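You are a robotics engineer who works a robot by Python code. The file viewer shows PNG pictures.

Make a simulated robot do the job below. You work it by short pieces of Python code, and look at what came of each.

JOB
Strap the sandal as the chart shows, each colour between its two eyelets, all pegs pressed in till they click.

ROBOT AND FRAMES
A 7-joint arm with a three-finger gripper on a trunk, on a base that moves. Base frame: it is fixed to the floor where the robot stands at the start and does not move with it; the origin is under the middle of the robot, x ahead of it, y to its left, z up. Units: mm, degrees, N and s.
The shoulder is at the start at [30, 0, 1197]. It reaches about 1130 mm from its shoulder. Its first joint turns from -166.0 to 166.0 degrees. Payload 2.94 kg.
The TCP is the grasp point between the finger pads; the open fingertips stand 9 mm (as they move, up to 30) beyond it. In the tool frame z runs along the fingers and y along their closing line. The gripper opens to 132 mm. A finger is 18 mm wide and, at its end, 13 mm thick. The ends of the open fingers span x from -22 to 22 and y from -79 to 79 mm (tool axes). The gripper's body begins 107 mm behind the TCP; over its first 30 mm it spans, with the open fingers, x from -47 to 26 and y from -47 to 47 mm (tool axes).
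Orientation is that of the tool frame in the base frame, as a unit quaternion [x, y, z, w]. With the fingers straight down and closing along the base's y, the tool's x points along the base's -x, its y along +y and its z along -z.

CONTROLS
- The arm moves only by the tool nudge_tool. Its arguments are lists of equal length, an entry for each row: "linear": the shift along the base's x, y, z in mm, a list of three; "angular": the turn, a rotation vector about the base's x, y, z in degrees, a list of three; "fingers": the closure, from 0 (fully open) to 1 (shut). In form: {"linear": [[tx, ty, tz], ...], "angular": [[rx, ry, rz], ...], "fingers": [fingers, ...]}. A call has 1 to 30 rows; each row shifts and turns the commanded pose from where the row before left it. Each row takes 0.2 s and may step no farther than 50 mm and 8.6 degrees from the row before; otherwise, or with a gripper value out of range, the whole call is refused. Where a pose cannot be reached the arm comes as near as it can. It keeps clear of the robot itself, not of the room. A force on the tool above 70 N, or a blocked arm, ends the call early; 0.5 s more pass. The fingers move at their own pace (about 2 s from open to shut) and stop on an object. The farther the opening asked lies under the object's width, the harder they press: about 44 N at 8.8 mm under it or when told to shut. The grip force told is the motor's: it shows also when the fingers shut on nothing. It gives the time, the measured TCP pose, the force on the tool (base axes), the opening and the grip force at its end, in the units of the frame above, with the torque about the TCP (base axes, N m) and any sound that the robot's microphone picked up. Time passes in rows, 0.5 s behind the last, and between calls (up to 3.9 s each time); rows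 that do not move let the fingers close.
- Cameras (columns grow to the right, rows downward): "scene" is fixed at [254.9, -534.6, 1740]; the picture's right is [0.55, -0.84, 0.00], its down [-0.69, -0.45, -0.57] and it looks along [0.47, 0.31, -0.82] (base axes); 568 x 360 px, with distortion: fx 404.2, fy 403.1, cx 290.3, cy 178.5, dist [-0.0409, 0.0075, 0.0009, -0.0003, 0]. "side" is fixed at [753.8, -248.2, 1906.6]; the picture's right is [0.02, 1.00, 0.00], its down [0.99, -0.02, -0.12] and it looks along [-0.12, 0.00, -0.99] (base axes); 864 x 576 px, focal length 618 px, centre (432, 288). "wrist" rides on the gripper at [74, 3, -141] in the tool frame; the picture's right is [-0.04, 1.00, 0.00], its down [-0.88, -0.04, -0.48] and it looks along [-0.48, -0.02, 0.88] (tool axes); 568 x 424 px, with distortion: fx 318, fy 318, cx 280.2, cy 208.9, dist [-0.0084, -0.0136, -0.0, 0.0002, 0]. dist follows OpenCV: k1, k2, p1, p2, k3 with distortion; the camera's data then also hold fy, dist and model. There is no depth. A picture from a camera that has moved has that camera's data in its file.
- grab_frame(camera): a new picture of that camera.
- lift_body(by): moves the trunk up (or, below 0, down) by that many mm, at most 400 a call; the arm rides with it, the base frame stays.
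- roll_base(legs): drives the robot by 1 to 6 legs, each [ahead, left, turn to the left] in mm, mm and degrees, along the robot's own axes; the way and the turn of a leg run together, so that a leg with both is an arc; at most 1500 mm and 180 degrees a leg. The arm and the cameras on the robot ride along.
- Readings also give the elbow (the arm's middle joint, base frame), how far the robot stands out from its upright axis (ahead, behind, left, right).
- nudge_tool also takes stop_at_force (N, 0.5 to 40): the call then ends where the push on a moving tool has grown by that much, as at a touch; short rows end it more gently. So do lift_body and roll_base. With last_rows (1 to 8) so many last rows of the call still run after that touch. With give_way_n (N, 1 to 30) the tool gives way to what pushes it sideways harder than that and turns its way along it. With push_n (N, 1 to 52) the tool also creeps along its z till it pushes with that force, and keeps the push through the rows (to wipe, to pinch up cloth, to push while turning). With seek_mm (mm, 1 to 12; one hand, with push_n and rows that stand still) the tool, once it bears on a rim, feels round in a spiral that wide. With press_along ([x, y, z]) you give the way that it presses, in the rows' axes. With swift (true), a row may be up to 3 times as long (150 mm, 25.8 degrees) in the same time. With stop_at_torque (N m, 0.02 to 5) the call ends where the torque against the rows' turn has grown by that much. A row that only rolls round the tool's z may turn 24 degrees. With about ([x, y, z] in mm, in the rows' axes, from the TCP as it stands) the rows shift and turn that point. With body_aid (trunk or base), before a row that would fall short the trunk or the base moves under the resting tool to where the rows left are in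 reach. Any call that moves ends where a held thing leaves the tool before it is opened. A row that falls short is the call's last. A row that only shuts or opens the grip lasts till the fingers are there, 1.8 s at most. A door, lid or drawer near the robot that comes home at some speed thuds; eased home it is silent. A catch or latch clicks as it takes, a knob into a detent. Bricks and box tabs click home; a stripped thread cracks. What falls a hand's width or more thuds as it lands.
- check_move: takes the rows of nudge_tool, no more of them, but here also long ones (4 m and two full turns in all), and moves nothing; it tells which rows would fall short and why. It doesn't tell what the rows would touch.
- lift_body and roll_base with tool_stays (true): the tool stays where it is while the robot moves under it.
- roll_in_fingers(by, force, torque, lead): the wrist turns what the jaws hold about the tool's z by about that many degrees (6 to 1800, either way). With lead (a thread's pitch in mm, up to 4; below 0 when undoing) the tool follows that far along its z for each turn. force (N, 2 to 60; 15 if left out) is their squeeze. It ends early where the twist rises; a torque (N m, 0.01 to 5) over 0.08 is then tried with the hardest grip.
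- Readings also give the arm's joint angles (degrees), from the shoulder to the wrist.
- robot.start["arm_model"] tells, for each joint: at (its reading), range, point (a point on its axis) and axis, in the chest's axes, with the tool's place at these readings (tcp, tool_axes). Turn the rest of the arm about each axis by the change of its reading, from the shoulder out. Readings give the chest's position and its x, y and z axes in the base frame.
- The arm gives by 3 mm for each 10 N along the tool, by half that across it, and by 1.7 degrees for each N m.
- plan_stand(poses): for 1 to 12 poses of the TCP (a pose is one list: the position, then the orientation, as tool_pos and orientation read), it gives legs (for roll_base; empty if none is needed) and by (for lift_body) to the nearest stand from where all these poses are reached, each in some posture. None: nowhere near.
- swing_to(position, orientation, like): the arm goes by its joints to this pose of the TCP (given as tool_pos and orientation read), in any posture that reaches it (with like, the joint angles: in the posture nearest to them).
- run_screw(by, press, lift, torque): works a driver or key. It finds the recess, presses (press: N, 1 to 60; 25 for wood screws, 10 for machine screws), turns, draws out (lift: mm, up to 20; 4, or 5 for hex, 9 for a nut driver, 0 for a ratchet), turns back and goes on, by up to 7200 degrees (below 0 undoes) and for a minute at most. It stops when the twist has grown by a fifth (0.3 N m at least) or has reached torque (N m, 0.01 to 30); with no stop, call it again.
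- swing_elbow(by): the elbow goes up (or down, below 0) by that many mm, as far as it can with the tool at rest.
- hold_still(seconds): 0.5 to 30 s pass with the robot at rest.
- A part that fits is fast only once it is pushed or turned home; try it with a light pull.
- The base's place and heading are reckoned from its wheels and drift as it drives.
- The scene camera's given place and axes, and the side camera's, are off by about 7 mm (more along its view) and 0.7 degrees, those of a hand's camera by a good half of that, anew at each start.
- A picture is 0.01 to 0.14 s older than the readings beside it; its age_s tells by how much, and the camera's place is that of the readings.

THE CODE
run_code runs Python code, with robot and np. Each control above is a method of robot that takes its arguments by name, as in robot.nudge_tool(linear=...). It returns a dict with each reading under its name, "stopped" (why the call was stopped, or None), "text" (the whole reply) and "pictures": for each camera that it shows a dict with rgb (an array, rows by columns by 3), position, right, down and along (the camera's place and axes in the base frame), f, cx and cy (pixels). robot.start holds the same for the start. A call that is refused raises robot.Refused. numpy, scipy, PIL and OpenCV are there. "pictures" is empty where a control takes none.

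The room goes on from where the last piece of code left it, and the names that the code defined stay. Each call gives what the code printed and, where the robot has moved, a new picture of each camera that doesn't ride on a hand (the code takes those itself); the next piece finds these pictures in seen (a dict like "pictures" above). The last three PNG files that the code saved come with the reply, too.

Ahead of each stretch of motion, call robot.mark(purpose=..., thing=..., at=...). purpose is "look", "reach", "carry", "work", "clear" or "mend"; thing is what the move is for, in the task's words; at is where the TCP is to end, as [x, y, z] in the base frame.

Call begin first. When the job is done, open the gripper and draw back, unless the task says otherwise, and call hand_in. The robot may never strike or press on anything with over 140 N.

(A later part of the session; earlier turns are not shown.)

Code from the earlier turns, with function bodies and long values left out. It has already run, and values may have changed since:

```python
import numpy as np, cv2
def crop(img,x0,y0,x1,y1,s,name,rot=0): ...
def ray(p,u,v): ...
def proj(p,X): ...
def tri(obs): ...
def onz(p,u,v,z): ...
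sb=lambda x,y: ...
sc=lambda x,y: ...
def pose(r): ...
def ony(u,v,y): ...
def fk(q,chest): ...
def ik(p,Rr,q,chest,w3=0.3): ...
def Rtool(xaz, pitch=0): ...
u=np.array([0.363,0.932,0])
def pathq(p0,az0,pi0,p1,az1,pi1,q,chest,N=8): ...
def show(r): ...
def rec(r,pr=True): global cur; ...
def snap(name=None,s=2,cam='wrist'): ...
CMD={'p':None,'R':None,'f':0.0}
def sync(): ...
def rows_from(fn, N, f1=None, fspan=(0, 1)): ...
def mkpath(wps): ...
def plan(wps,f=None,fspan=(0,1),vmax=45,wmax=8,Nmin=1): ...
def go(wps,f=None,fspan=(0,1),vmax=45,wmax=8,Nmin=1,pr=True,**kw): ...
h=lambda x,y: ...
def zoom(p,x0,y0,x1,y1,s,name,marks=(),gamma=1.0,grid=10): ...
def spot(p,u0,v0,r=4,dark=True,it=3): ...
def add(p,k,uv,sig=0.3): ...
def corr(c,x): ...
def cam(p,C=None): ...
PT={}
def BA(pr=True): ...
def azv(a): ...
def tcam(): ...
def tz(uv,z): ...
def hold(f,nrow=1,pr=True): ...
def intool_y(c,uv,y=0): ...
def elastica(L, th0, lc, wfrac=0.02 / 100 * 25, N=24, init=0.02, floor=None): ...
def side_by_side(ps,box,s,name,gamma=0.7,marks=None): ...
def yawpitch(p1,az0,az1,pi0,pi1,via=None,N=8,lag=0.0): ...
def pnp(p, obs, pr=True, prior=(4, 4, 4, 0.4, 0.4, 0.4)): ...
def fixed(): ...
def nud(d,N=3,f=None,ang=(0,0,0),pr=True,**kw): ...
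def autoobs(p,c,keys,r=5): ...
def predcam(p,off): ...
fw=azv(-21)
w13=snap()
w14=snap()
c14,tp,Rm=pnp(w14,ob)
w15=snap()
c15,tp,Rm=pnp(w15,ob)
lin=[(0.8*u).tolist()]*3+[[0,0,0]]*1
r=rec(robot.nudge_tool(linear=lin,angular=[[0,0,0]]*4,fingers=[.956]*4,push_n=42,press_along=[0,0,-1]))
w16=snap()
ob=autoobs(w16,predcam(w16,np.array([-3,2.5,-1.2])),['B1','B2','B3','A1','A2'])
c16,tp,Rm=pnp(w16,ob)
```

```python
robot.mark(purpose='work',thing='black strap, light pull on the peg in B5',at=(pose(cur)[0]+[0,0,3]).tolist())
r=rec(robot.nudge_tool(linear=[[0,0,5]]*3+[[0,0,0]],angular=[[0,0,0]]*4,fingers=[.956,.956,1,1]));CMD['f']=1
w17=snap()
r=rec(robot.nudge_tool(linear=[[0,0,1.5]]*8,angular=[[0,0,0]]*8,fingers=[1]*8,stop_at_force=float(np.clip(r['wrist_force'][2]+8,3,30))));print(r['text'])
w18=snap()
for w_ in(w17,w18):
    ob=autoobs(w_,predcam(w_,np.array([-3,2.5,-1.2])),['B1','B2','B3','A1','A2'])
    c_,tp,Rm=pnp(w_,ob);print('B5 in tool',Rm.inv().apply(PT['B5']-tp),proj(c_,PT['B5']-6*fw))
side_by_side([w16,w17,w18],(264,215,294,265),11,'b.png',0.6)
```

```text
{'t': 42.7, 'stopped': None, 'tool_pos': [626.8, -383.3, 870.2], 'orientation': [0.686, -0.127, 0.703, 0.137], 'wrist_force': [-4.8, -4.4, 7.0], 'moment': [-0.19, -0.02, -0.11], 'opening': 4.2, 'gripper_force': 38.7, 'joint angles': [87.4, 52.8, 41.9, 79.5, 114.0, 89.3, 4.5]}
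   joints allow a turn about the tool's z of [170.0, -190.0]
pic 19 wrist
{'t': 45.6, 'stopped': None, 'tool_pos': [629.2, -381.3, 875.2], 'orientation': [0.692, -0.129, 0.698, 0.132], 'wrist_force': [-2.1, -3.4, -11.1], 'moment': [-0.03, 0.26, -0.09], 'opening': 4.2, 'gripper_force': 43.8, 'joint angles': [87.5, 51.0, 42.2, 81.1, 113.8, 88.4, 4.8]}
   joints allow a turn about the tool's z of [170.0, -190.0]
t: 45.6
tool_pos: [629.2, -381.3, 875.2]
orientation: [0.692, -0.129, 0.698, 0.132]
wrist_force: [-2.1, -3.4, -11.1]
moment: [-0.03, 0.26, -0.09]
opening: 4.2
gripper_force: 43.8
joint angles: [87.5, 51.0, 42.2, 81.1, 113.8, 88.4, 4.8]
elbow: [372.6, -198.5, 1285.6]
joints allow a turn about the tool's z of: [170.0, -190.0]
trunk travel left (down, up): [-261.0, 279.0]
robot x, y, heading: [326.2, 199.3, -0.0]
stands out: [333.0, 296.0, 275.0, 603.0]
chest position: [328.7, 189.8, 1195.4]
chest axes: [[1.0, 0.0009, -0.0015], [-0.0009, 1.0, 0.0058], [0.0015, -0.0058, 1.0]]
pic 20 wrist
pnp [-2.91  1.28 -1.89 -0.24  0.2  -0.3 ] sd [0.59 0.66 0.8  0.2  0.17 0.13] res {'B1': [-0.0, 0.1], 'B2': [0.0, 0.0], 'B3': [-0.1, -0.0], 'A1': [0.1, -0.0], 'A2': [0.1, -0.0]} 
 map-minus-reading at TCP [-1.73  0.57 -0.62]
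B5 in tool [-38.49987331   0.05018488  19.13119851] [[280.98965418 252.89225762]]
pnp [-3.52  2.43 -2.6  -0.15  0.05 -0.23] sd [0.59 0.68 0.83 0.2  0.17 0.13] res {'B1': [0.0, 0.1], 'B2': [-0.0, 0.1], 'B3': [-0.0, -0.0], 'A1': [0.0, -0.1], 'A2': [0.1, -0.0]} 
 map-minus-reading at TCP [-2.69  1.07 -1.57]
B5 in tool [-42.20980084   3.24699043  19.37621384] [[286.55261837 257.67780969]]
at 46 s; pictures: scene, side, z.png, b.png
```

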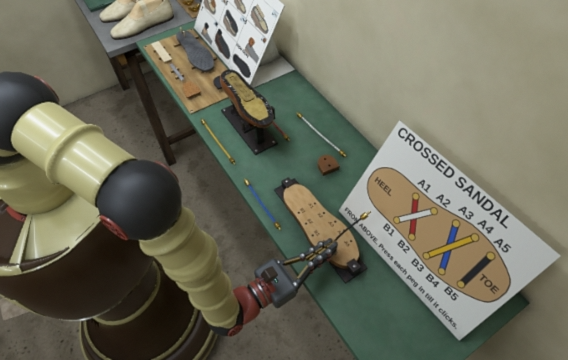

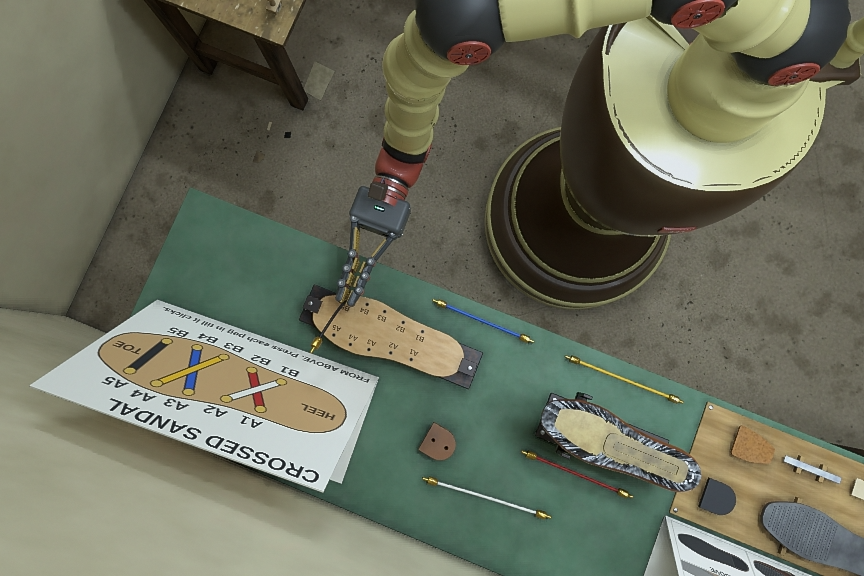

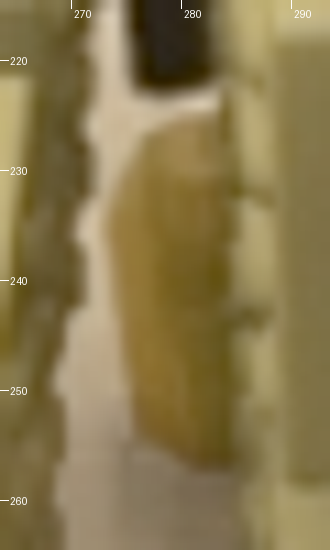

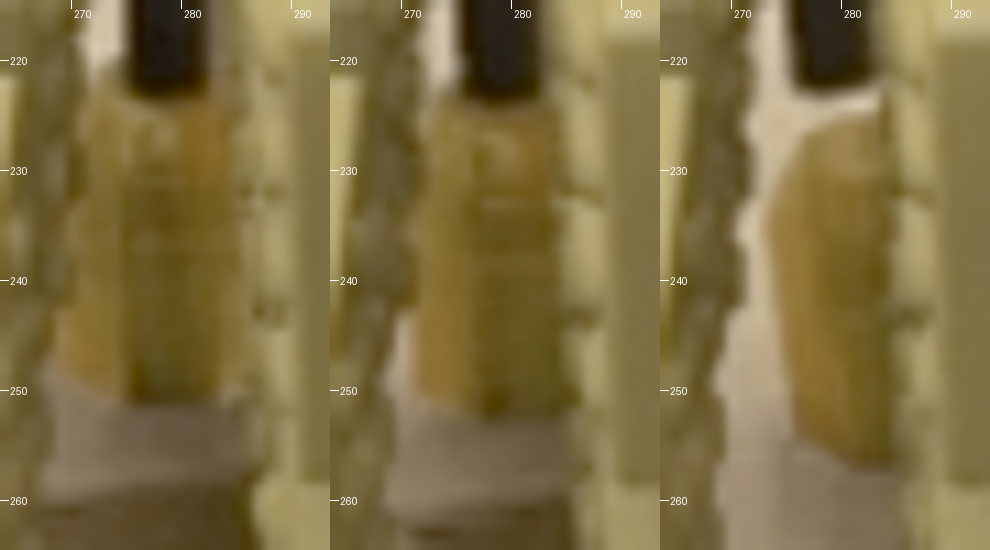

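```python
robot.mark(purpose='clear',thing='black strap, peg in B5',at=(pose(cur)[0]+[0,0,8]).tolist())
r=rec(robot.nudge_tool(linear=[(-3*u+[0,0,-4]).tolist(),[0,0,0],[0,0,10]],angular=[[0,0,0]]*3,fingers=[.78]*3));CMD['f']=.78
w19=snap('a.png')
ob=autoobs(w19,predcam(w19,np.array([-3,2.5,-1.2])),['B1','B2','B3','A1','A2'])
c_,tp,Rm=pnp(w19,ob);print('B5 in tool',Rm.inv().apply(PT['B5']-tp))
zoom(w19,240,190,320,290,9,'b.png',proj(c_,[PT['B5']+[0,0,k] for k in(0,14,17)]+[PT['B5']-6*fw]),0.7)
```

```text
{'t': 46.7, 'stopped': None, 'tool_pos': [629.3, -381.9, 886.7], 'orientation': [0.688, -0.126, 0.702, 0.129], 'wrist_force': [0.3, 0.4, -0.2], 'moment': [-0.01, 0.0, 0.02], 'opening': 28.7, 'gripper_force': 0.1, 'joint angles': [87.6, 50.5, 41.8, 81.2, 113.3, 88.6, 5.8]}
   joints allow a turn about the tool's z of [170.0, -190.0]
pic 21 wrist
pnp [-3.11  4.77 -7.18  0.24 -0.71 -1.11] sd [0.96 1.18 1.64 0.32 0.33 0.24] res {'B1': [-0.1, 0.1], 'B2': [0.9, -1.0], 'B3': [-0.7, 3.4], 'A1': [-0.3, 0.2], 'A2': [0.4, -0.6]} 
 map-minus-reading at TCP [-3.43  1.27 -6.74]
B5 in tool [-48.92780471   3.20634681  18.71200116]
at 48 s; pictures: scene, side, a.png, b.png
```

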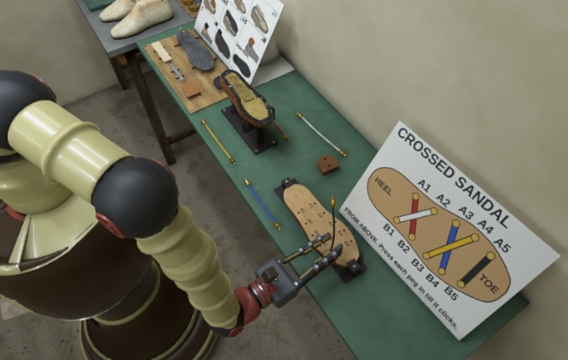

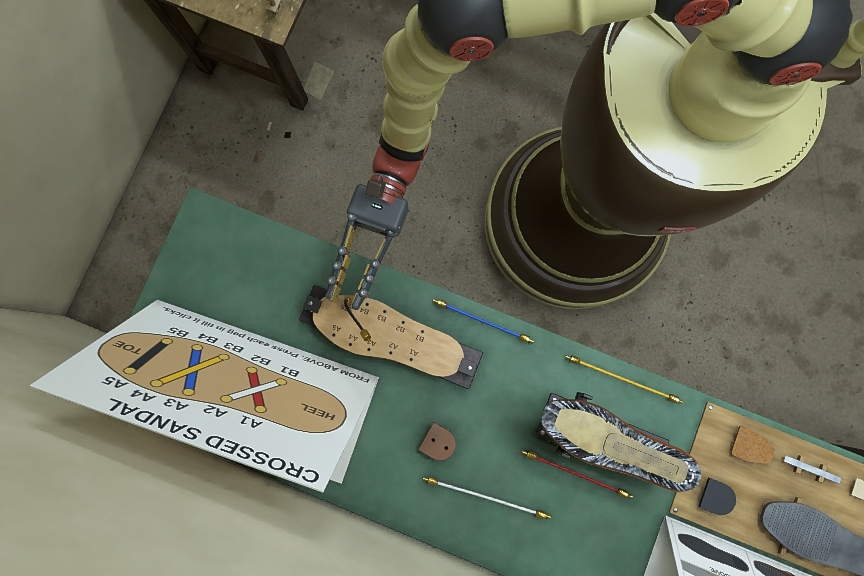

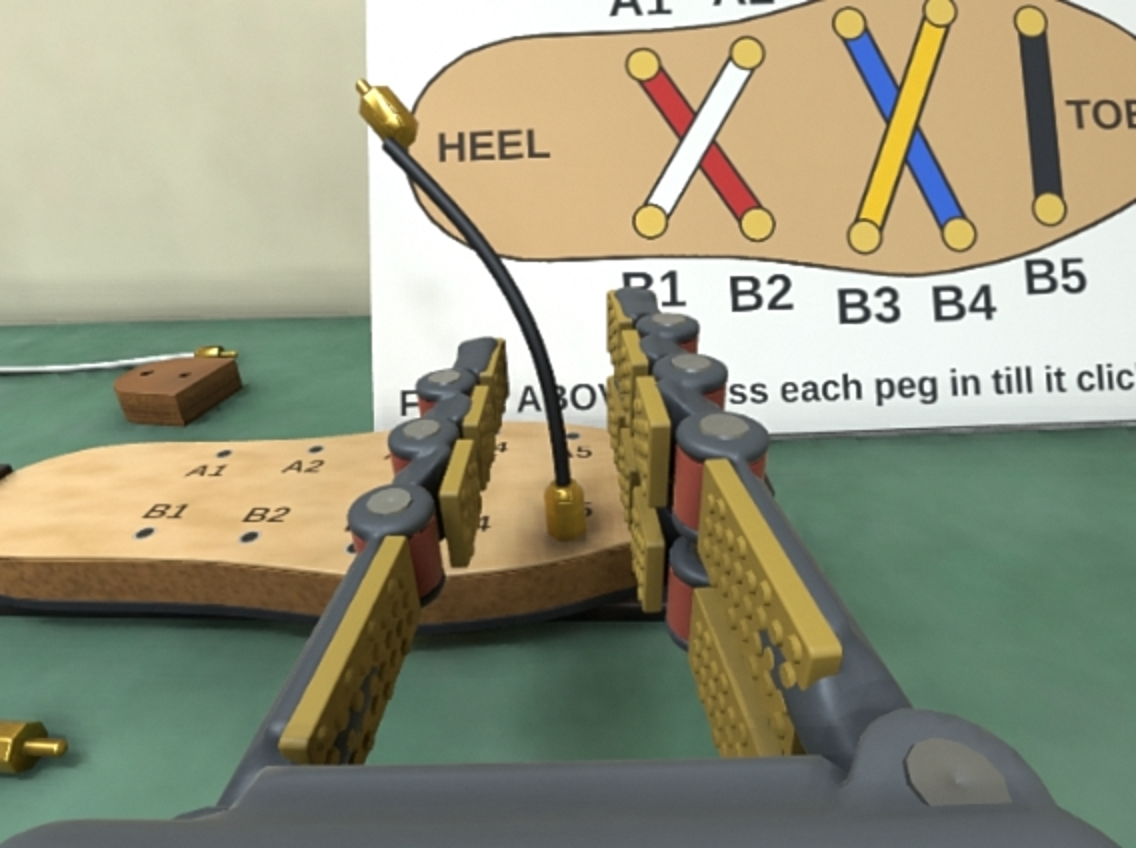

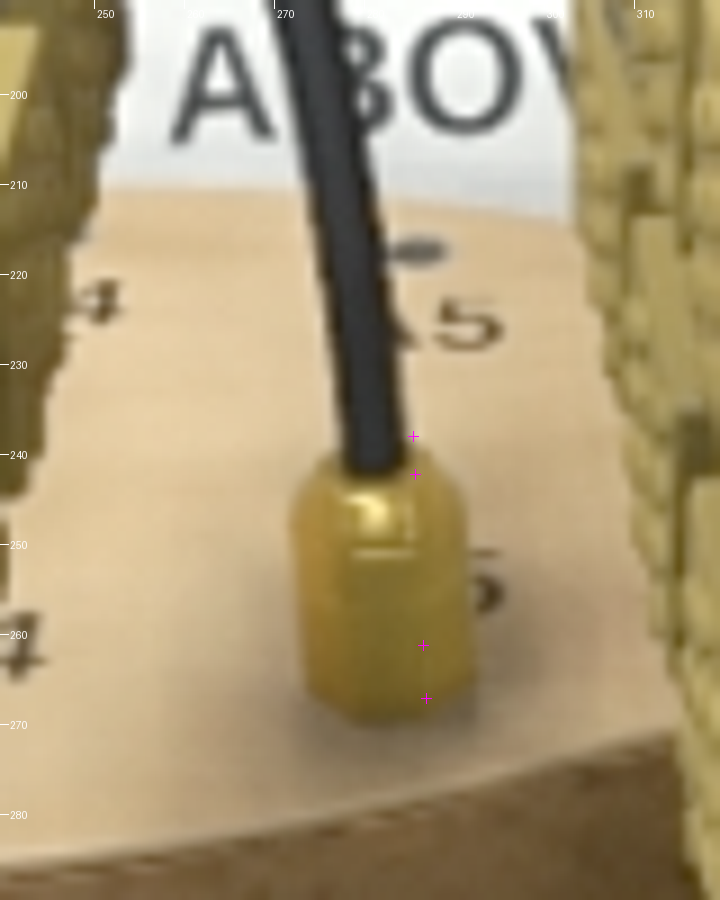

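```python
r=robot.grab_frame(camera='wrist');print(r['text'])
w20=snap('a.png');sd=snap(cam='side');sn=snap(cam='scene')
zoom(sd,320,270,420,370,9,'b.png');zoom(sn,280,160,380,280,8,'c.png')
```

```text
taken
pic 22 wrist
pic 23 side
pic 24 scene
at 48 s; pictures: a.png, b.png, c.png
```

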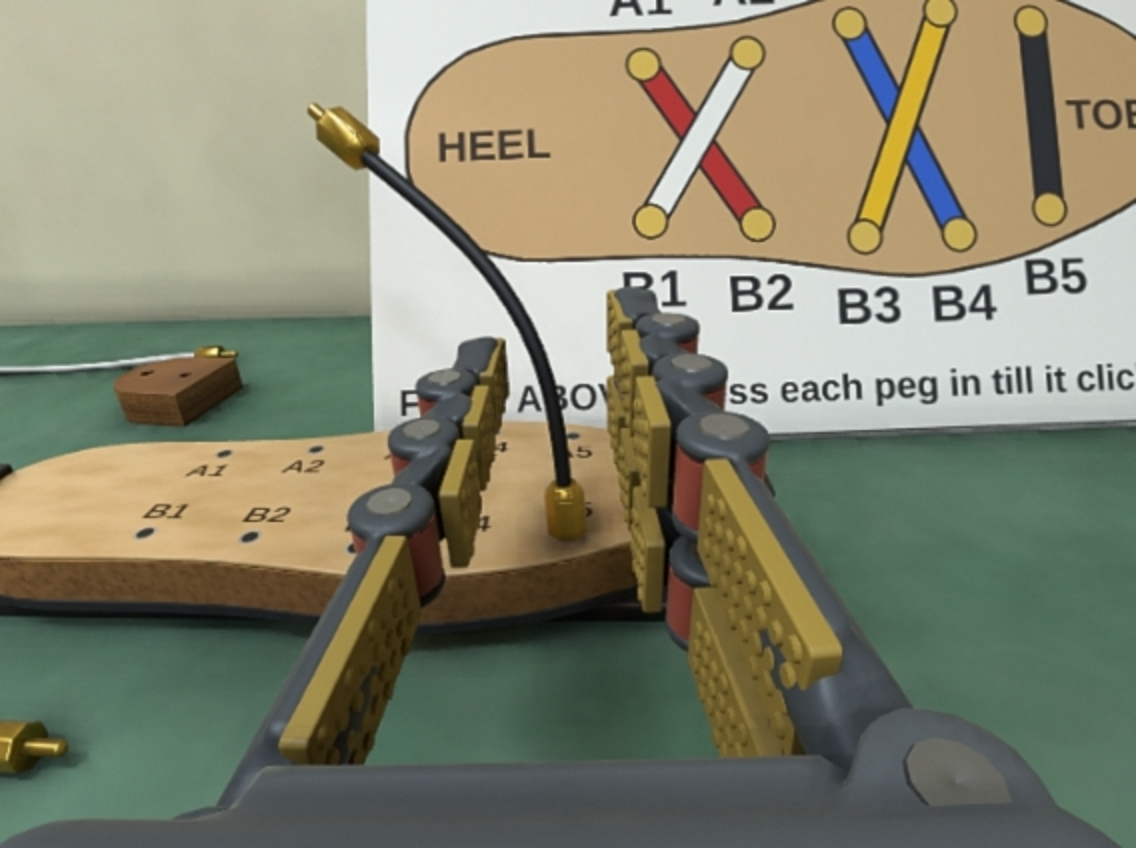

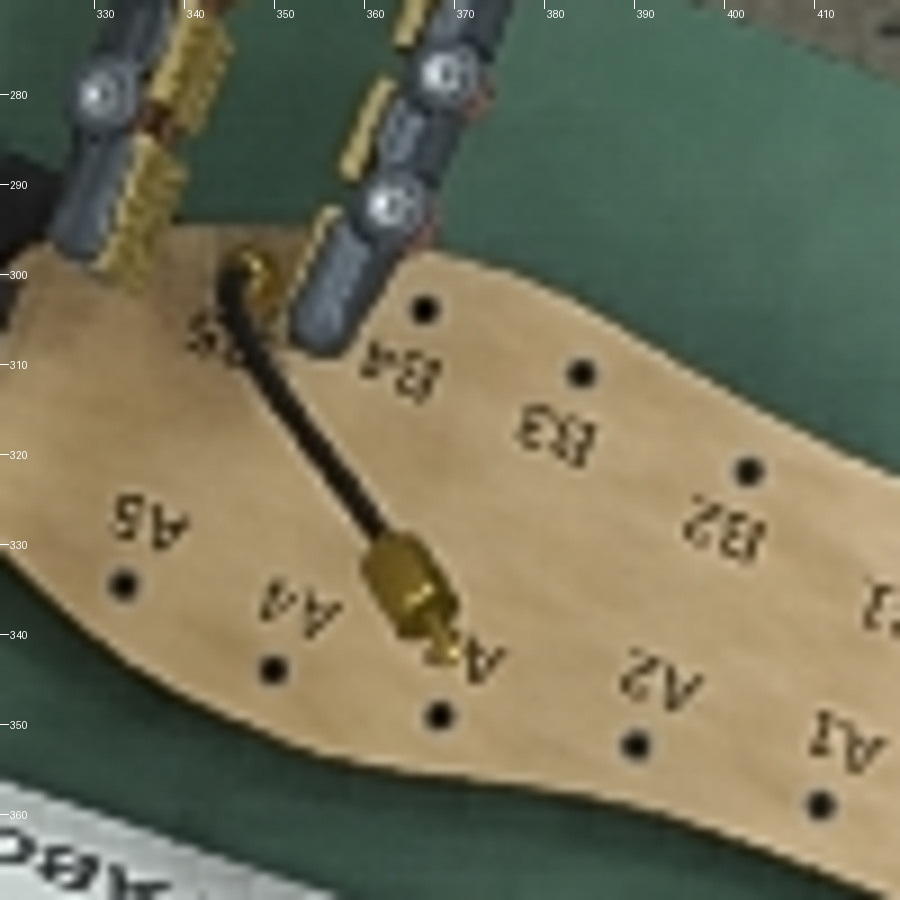

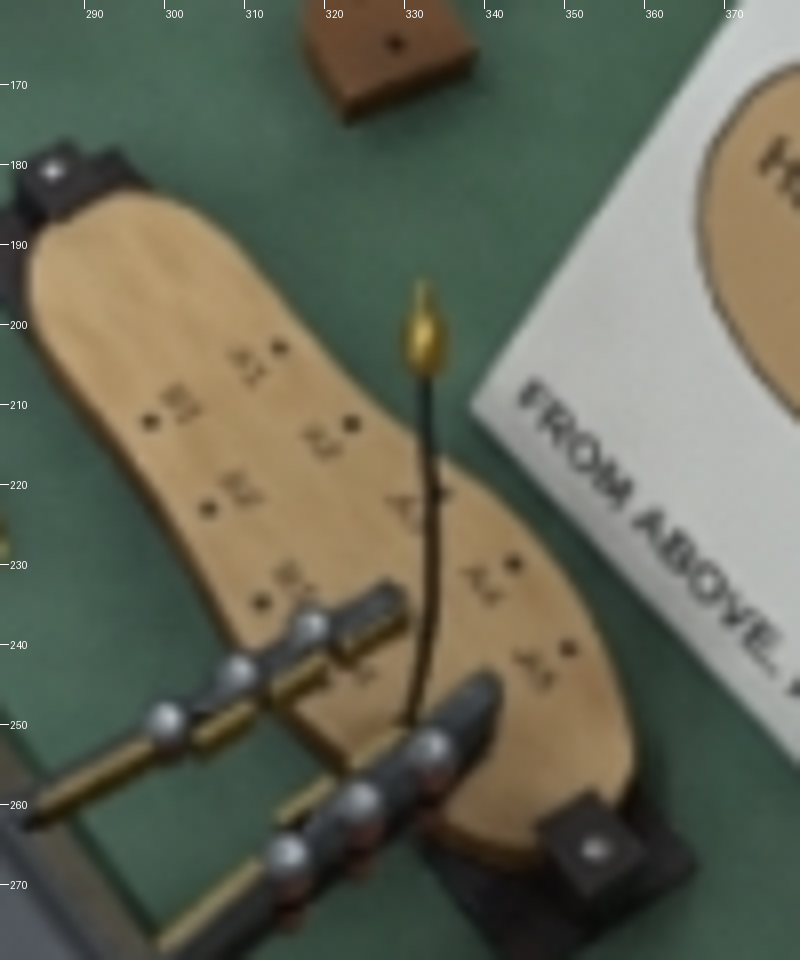

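```python
ob={k:spot(w20,*h(*uv),r=4) for k,uv in dict(B1=(145,533),B2=(249,537),A1=(223,454),A2=(316,449)).items()};ob['A5']=(285.7,217.4)
ob['heelh1']=spot(w20,*h(185,375),r=4);ob['heelh2']=spot(w20,*h(147,373),r=4)
c20,tp,Rm=pnp(w20,ob)
zoom(w20,140,40,210,100,12,'a.png')
tipX,e1=tri([(c20,155,53),(cam(sd),369.8,342.8),(cam(sn),332.3,194.5)]);rearX,e2=tri([(c20,184.5,78),(cam(sd),361.7,329.3),(cam(sn),332.7,206.3)])
a=tipX-rearX;print(tipX,e1,rearX,e2,np.linalg.norm(a));a/=np.linalg.norm(a)
print('lean',np.degrees(np.arccos(a[2])),'az',np.degrees(np.arctan2(a[1],a[0])),'rel',rearX-PT['B5'])
print('B5 in tool',Rm.inv().apply(PT['B5']-tp),proj(c20,[PT['B5']-6*fw,PT['B5']+[0,0,17]]))
```

```text
pnp [-3.51  1.81 -1.2  -0.2   0.27 -0.31] sd [0.42 0.69 0.65 0.12 0.15 0.12] res {'B1': [0.0, 0.0], 'B2': [0.0, -0.0], 'A1': [-0.1, -0.0], 'A2': [-0.0, -0.0], 'A5': [0.0, 0.0], 'heelh1': [0.5, 0.0], 'heelh2': [0.5, 0.1]} 
 map-minus-reading at TCP [-4.27 -0.35 -2.68]
[ 721.24661031 -340.57046242  954.44439549] [0.33827559161232656, 0.2358523325745431, 0.5352016487777566] [ 700.54451961 -354.11132904  941.02584597] [0.7116679475769411, 0.9631140378126372, 1.2000208667877916] 28.142300893367526
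lean 61.52269141740703 az 33.187980101435436 rel [ 57.00254979  36.63788544 109.43252702]
B5 in tool [-52.77577267   1.01572915  19.43192445] [[283.37758846 271.54082511]
 [282.38485599 242.93547471]]
at 48 s; pictures: a.png
```

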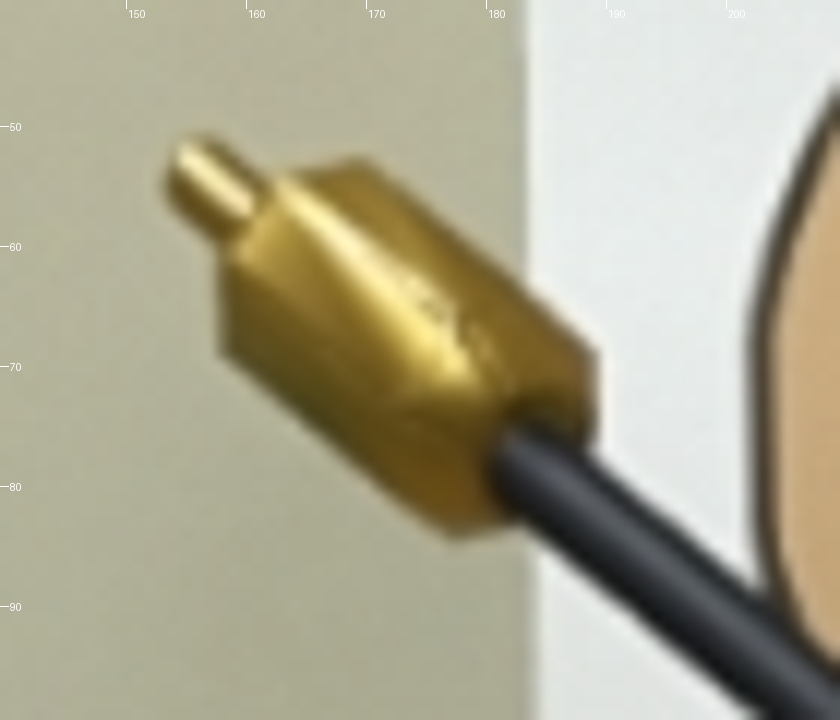

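```python
def locate(p,keys,off=np.array([-3.3,2.3,-1.4]),pr=False,r=5):
    ob=autoobs(p,predcam(p,off),keys,r);c,tp,Rm=pnp(p,ob,False)
    ob=autoobs(p,c,keys,r);c,tp,Rm=pnp(p,ob,pr)
    e=np.abs(proj(c,np.array([PT[k] for k in keys]))-np.array([ob[k] for k in keys])).max()
    print('  locate: max res',round(e,2),'cam off',(c['position']-cam(p)['position']).round(1));return c,tp,Rm
robot.mark(purpose='mend',thing='black strap, press peg home again in B5',at=(pose(cur)[0]+[0,0,-16]).tolist())
r=nud(-0.9*u+[0,0,-12],3,f=.956)
w21=snap();c_,tp,Rm=locate(w21,['B1','B2','B3','A1','A2']);print('B5 in tool',Rm.inv().apply(PT['B5']-tp),proj(c_,PT['B5']-6*fw))
dn=np.array([0,0,-1.])+0.23*u
r=nud(12.5*dn,5)
w22=snap();c_,tp,Rm=locate(w22,['B1','B2','B3','A1','A2']);print('B5 in tool',Rm.inv().apply(PT['B5']-tp),proj(c_,PT['B5']-6*fw))
side_by_side([w21,w22],(264,215,294,270),14,'b.png',0.6)
```

```text
{'t': 48.7, 'stopped': None, 'tool_pos': [628.5, -385.0, 871.7], 'orientation': [0.689, -0.127, 0.702, 0.129], 'wrist_force': [0.5, -1.2, 0.9], 'moment': [-0.07, 0.0, 0.0], 'opening': 6.2, 'gripper_force': 0.2, 'joint angles': [87.6, 52.3, 41.8, 79.7, 113.2, 88.8, 5.6]}
   joints allow a turn about the tool's z of [170.0, -190.0]
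pic 25 wrist
  locate: max res 0.08 cam off [-3.2  2.4 -1. ]
B5 in tool [-40.46059953   1.27540432  18.71542949] [[283.07664944 256.00222139]]
{'t': 51.0, 'stopped': None, 'tool_pos': [628.2, -384.2, 870.1], 'orientation': [0.684, -0.122, 0.707, 0.133], 'wrist_force': [-2.0, 0.5, 22.4], 'moment': [-0.19, -0.3, 0.01], 'opening': 6.2, 'gripper_force': 0.1, 'joint angles': [87.5, 53.6, 41.7, 78.5, 113.4, 89.6, 5.1]}
   joints allow a turn about the tool's z of [170.0, -190.0]
pic 26 wrist
  locate: max res 0.11 cam off [-2.6  2.4 -1.8]
B5 in tool [-37.8792255    0.2047069   18.54349263] [[281.08960804 252.52255858]]
at 52 s; pictures: scene, side, z.png, b.png
```

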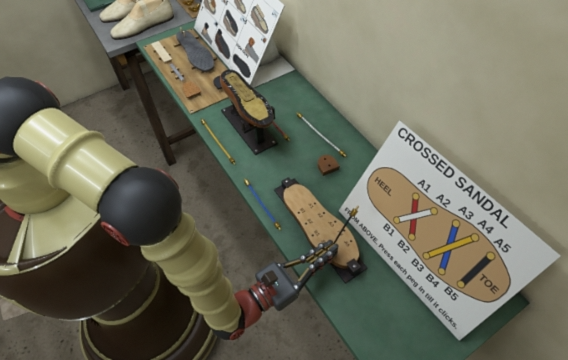

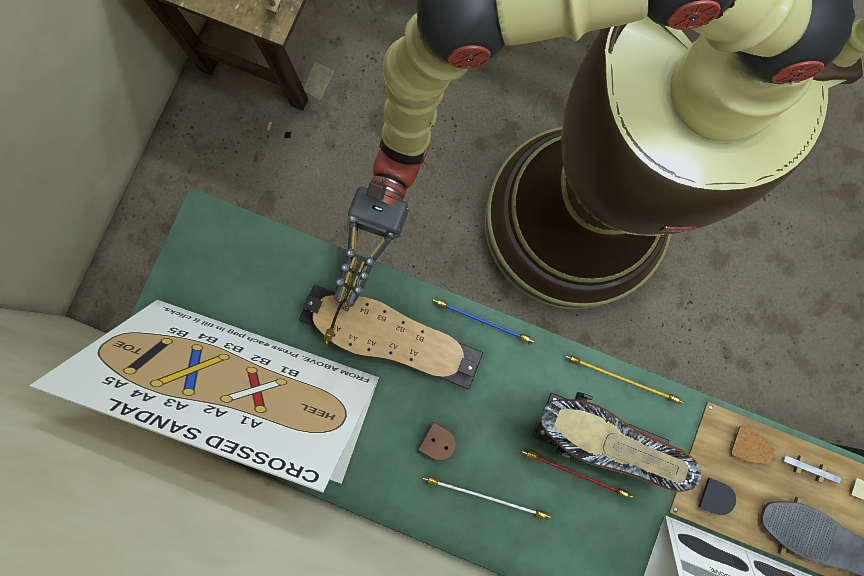

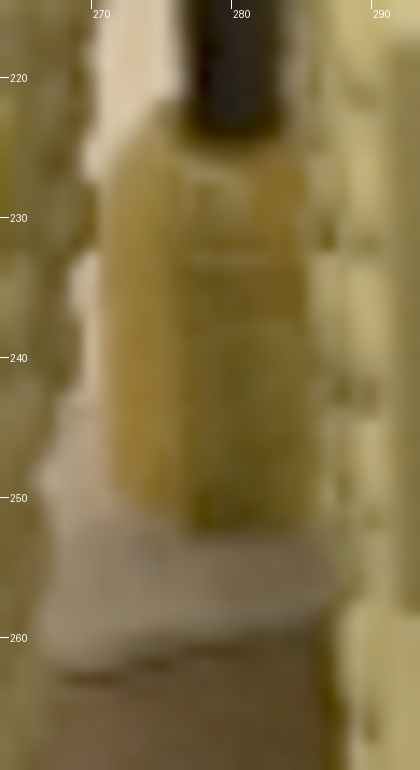

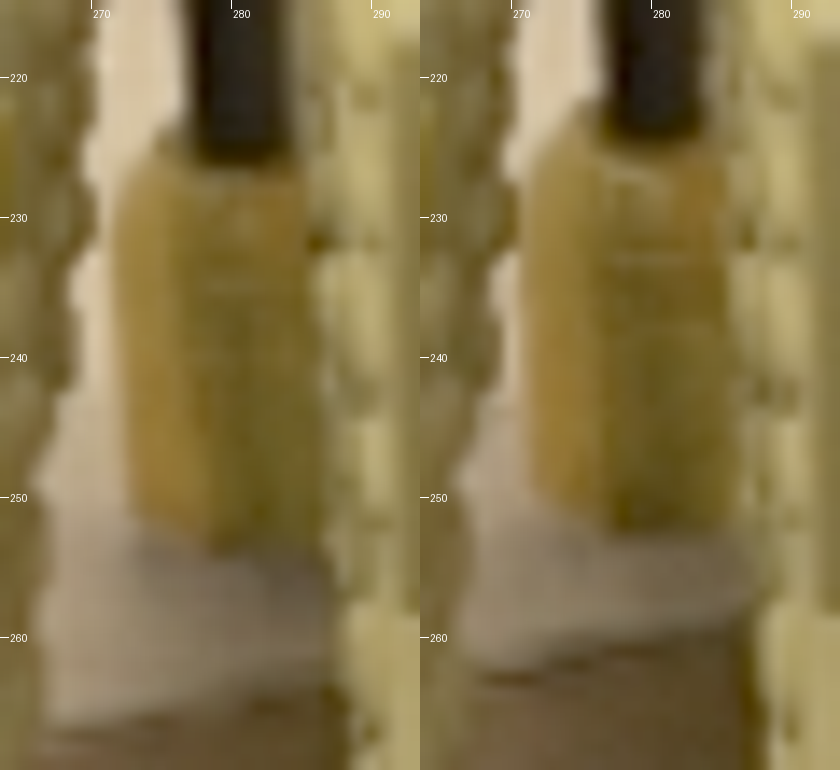

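```python
robot.mark(purpose='clear',thing='black strap, peg in B5',at=(pose(cur)[0]+[0,0,6]).tolist())
lin=[(-4*dn).tolist()]*3+[[0,0,3],[0,0,3]]
r=rec(robot.nudge_tool(linear=lin,angular=[[0,0,0]]*5,fingers=[.956,.956,.9,.83,.83]));CMD['f']=.83
w23=snap('a.png');c_,tp,Rm=locate(w23,['B1','B2','A1','A2','A5'],r=4);print('B5 in tool',Rm.inv().apply(PT['B5']-tp),proj(c_,PT['B5']-6*fw))
zoom(w23,260,215,305,280,14,'b.png',proj(c_,[PT['B5']+[0,0,17],PT['B5']-6*fw]),0.7)
```

```text
{'t': 53.0, 'stopped': None, 'tool_pos': [628.6, -385.1, 878.7], 'orientation': [0.688, -0.129, 0.703, 0.127], 'wrist_force': [0.6, 0.2, 0.6], 'moment': [-0.01, 0.01, 0.02], 'opening': 22.6, 'gripper_force': 0.0, 'joint angles': [87.5, 51.4, 41.8, 80.4, 113.3, 88.8, 6.0]}
   joints allow a turn about the tool's z of [170.0, -190.0]
pic 27 wrist
  locate: max res 0.48 cam off [-3.8  0.3  0.1]
B5 in tool [-46.83759737   0.57977403  20.0112572 ] [[282.27597299 263.27912366]]
at 53 s; pictures: scene, side, a.png, b.png
```

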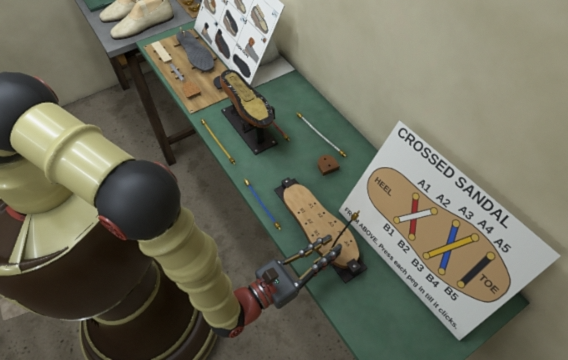

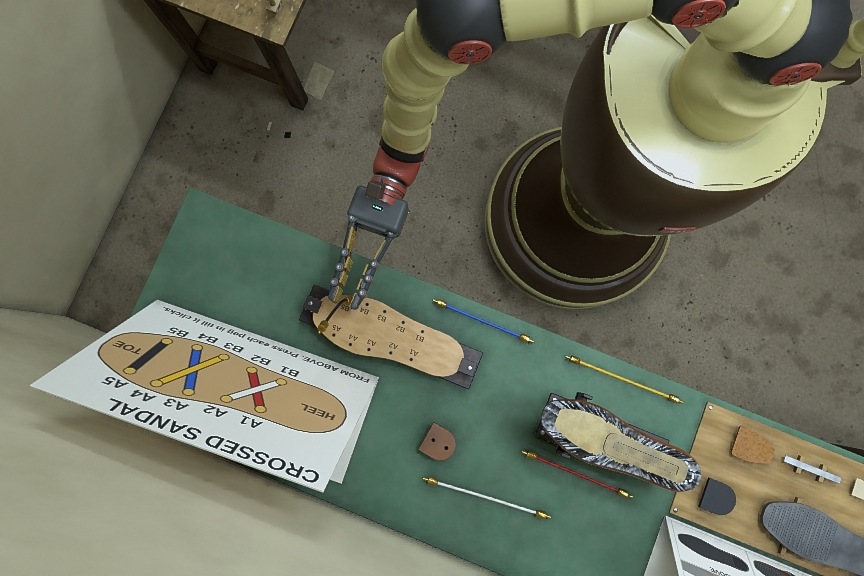

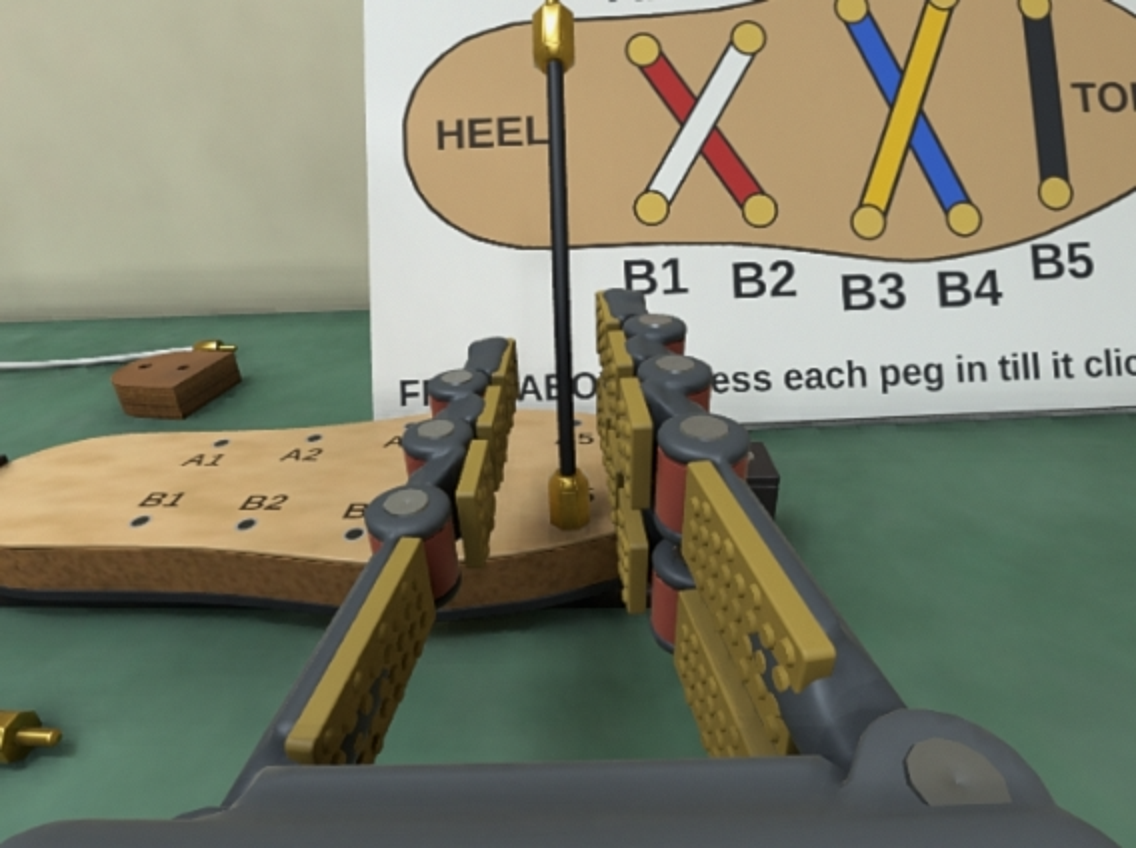

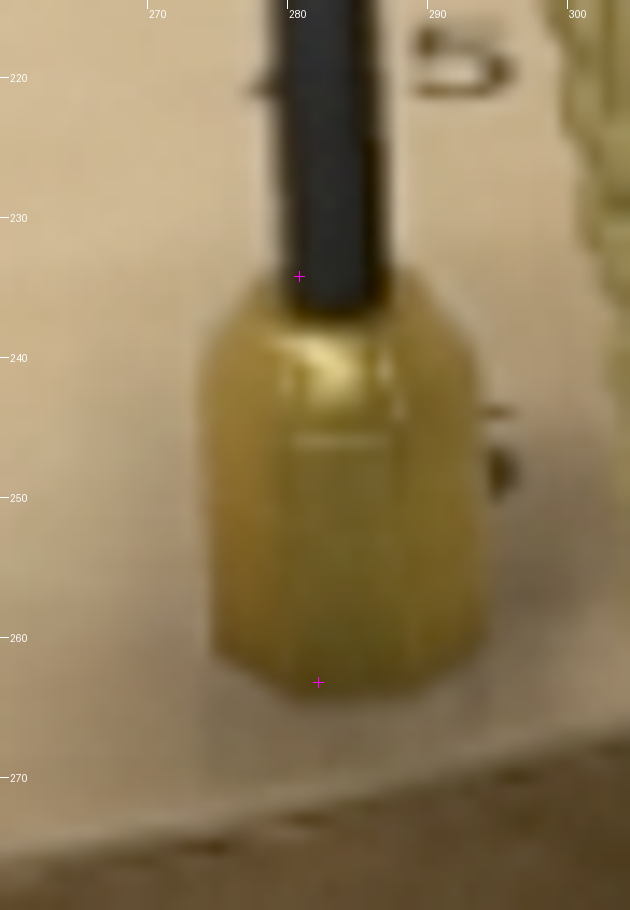

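```python
w24=snap();sd=snap(cam='side');sn=snap(cam='scene')
c24,tp,Rm=locate(w24,['B1','B2','B3','A1','A2'],r=4)
zoom(sd,300,290,360,350,12,'b.png');zoom(sn,325,190,385,260,12,'c.png');zoom(w24,250,0,310,60,12,'a.png')
```

```text
pic 28 wrist
pic 29 side
pic 30 scene
  locate: max res 0.27 cam off [-1.8  1.9 -1. ]
at 53 s; pictures: b.png, c.png, a.png
```

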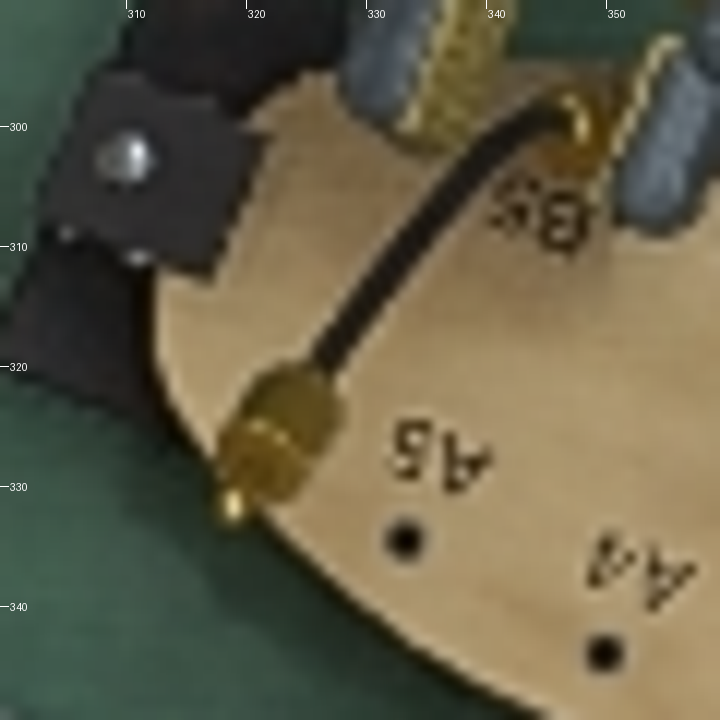

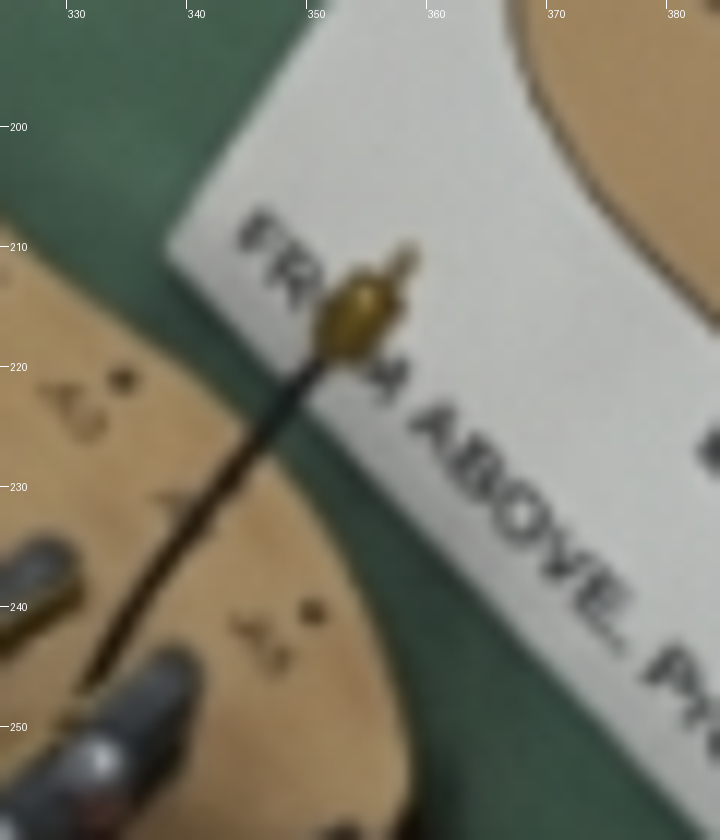

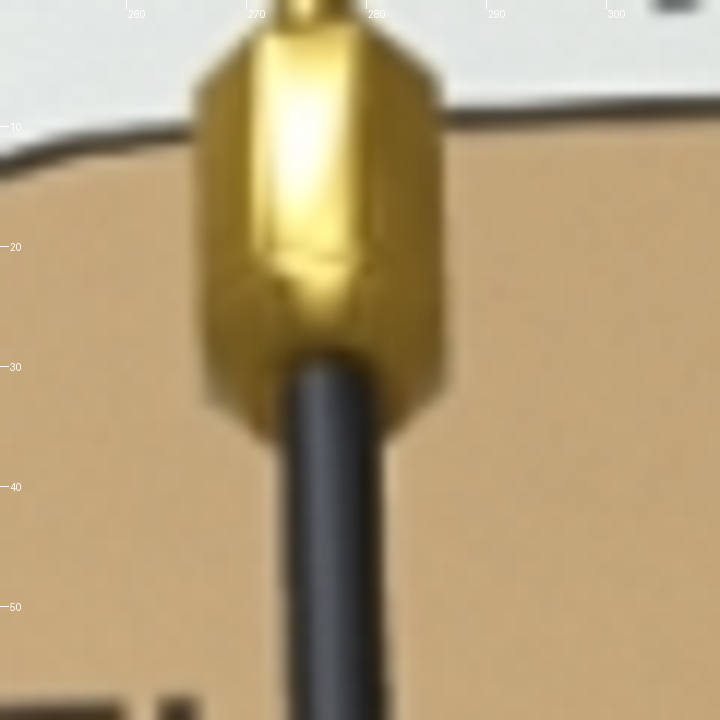

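```python
tipX,e1=tri([(cam(sd),318.6,331.8),(cam(sn),358.8,210.2)]);shX,e3=tri([(c24,275.8,7.5),(cam(sd),321,328),(cam(sn),356.2,213.6)]);rearX,e2=tri([(c24,276.8,31.8),(cam(sd),325,321.5),(cam(sn),351.7,219.2)])
a=tipX-rearX;print(tipX,e1,shX,e3,rearX,e2,np.linalg.norm(a));a/=np.linalg.norm(a)
print('lean',np.degrees(np.arccos(a[2])),'az',np.degrees(np.arctan2(a[1],a[0])),'rel',rearX-PT['B5'])
bc=rearX+9*a
p_,R_=pose(cur)
for pi in(105,110,115,120,125):
    Rg=Rtool(-21,pi);pg=bc-Rg.apply([0,0,29]);
    ck=robot.check_move(linear=[(pg-p_).tolist()],angular=[np.degrees((Rg*R_.inv()).as_rotvec()).tolist()],fingers=[.8])
    q,e=ik(pg,Rg,[88,50,42,80,113,100,6],np.array(cur['chest position']))
    print(pi,pg.round(),q.round(),ck['text'][:200])
```

```text
[ 703.99891844 -414.59155338  977.29274945] [0.17218252841815107, 0.17218252841806944] [ 697.97795958 -412.48488206  969.15574374] [0.06276950761258364, 0.20490356132539575, 0.24637990955072822] [ 687.44498755 -408.67869525  956.08144714] [0.1931622216859952, 0.19261004366983592, 0.32817835130650297] 27.548391329277734
lean 39.64923711479596 az -19.656095391264376 rel [ 43.90301773 -17.92948077 124.48812819]
105 [ 667. -401.  956.] [ 82.  51.  42.  77. 121. 100.   9.] every row is in reach
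110 [ 667. -401.  953.] [ 81.  55.  42.  74. 122. 105.   9.] every row is in reach
115 [ 668. -401.  951.] [ 80.  58.  42.  70. 124. 109.   9.] every row is in reach
120 [ 669. -402.  949.] [ 79.  61.  42.  66. 126. 114.  10.] every row is in reach
125 [ 671. -402.  946.] [ 78.  65.  42.  61. 129. 118.  11.] every row is in reach
at 53 s; pictures: scene, side
```

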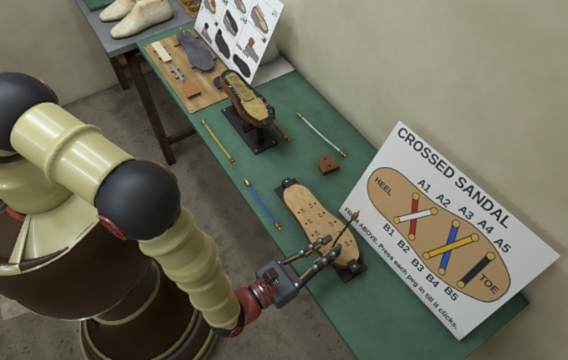

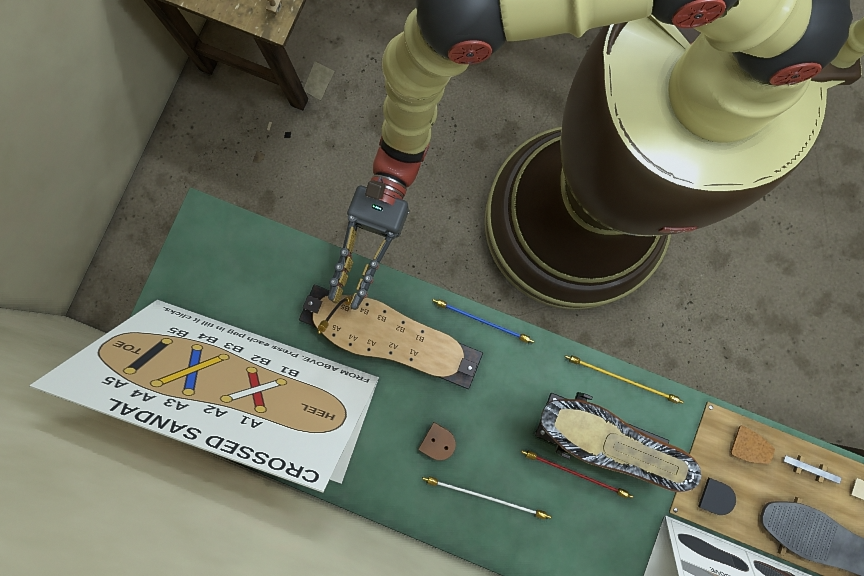

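```python
def relgo(tp,Rm,wps,**kw):
    CMD['p']=np.array(tp,float);CMD['R']=Rm
    return go(wps,**kw)
c24,tp,Rm=locate(w22,['B1','B2','B3','A1','A2']);tp=tp*0+PT['B5']-Rtool(-21,91.2).apply([-46.8,1.2,18.8]);Rm=pose(cur)[1]
print(tp,cur['tool_pos'])
gp=rearX+7.2*a
Rg=Rtool(-20,122);pg=gp-Rg.apply([6.5,0,26]);print(pg)
mid=tp+(pg-tp)*[.35,.35,.6]
robot.mark(purpose='reach',thing='black strap, second peg',at=pg.tolist())
r=relgo(tp,Rm,[(mid,Rtool(-20.5,106)),(pg,Rg)],f=.80,Nmin=7)
w25=snap('a.png');sd=snap(cam='side');sn=snap(cam='scene')
zoom(sd,300,290,360,350,12,'b.png');zoom(sn,325,190,385,260,12,'c.png')
```

```text
locate: max res 0.11 cam off [-2.6  2.4 -1.8]
[ 625.50954156 -382.54183982  877.98933744] [628.6, -385.1, 878.7]
[ 674.2887243  -403.86086174  942.334983  ]
{'t': 55.9, 'stopped': None, 'tool_pos': [678.5, -405.6, 943.2], 'orientation': [0.478, -0.084, 0.861, 0.154], 'wrist_force': [-0.1, 0.3, -0.1], 'moment': [0.03, 0.01, 0.01], 'opening': 25.6, 'gripper_force': 0.0, 'joint angles': [78.5, 63.2, 40.6, 64.5, 127.0, 115.5, 10.6]}
   joints allow a turn about the tool's z of [160.0, -190.0]
  rows 7 err [ 4.2 -1.7  0.9] [-0.12  0.1  -0.2 ]
pic 31 wrist
pic 32 side
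pic 33 scene
at 56 s; pictures: scene, side, a.png, b.png, c.png
```

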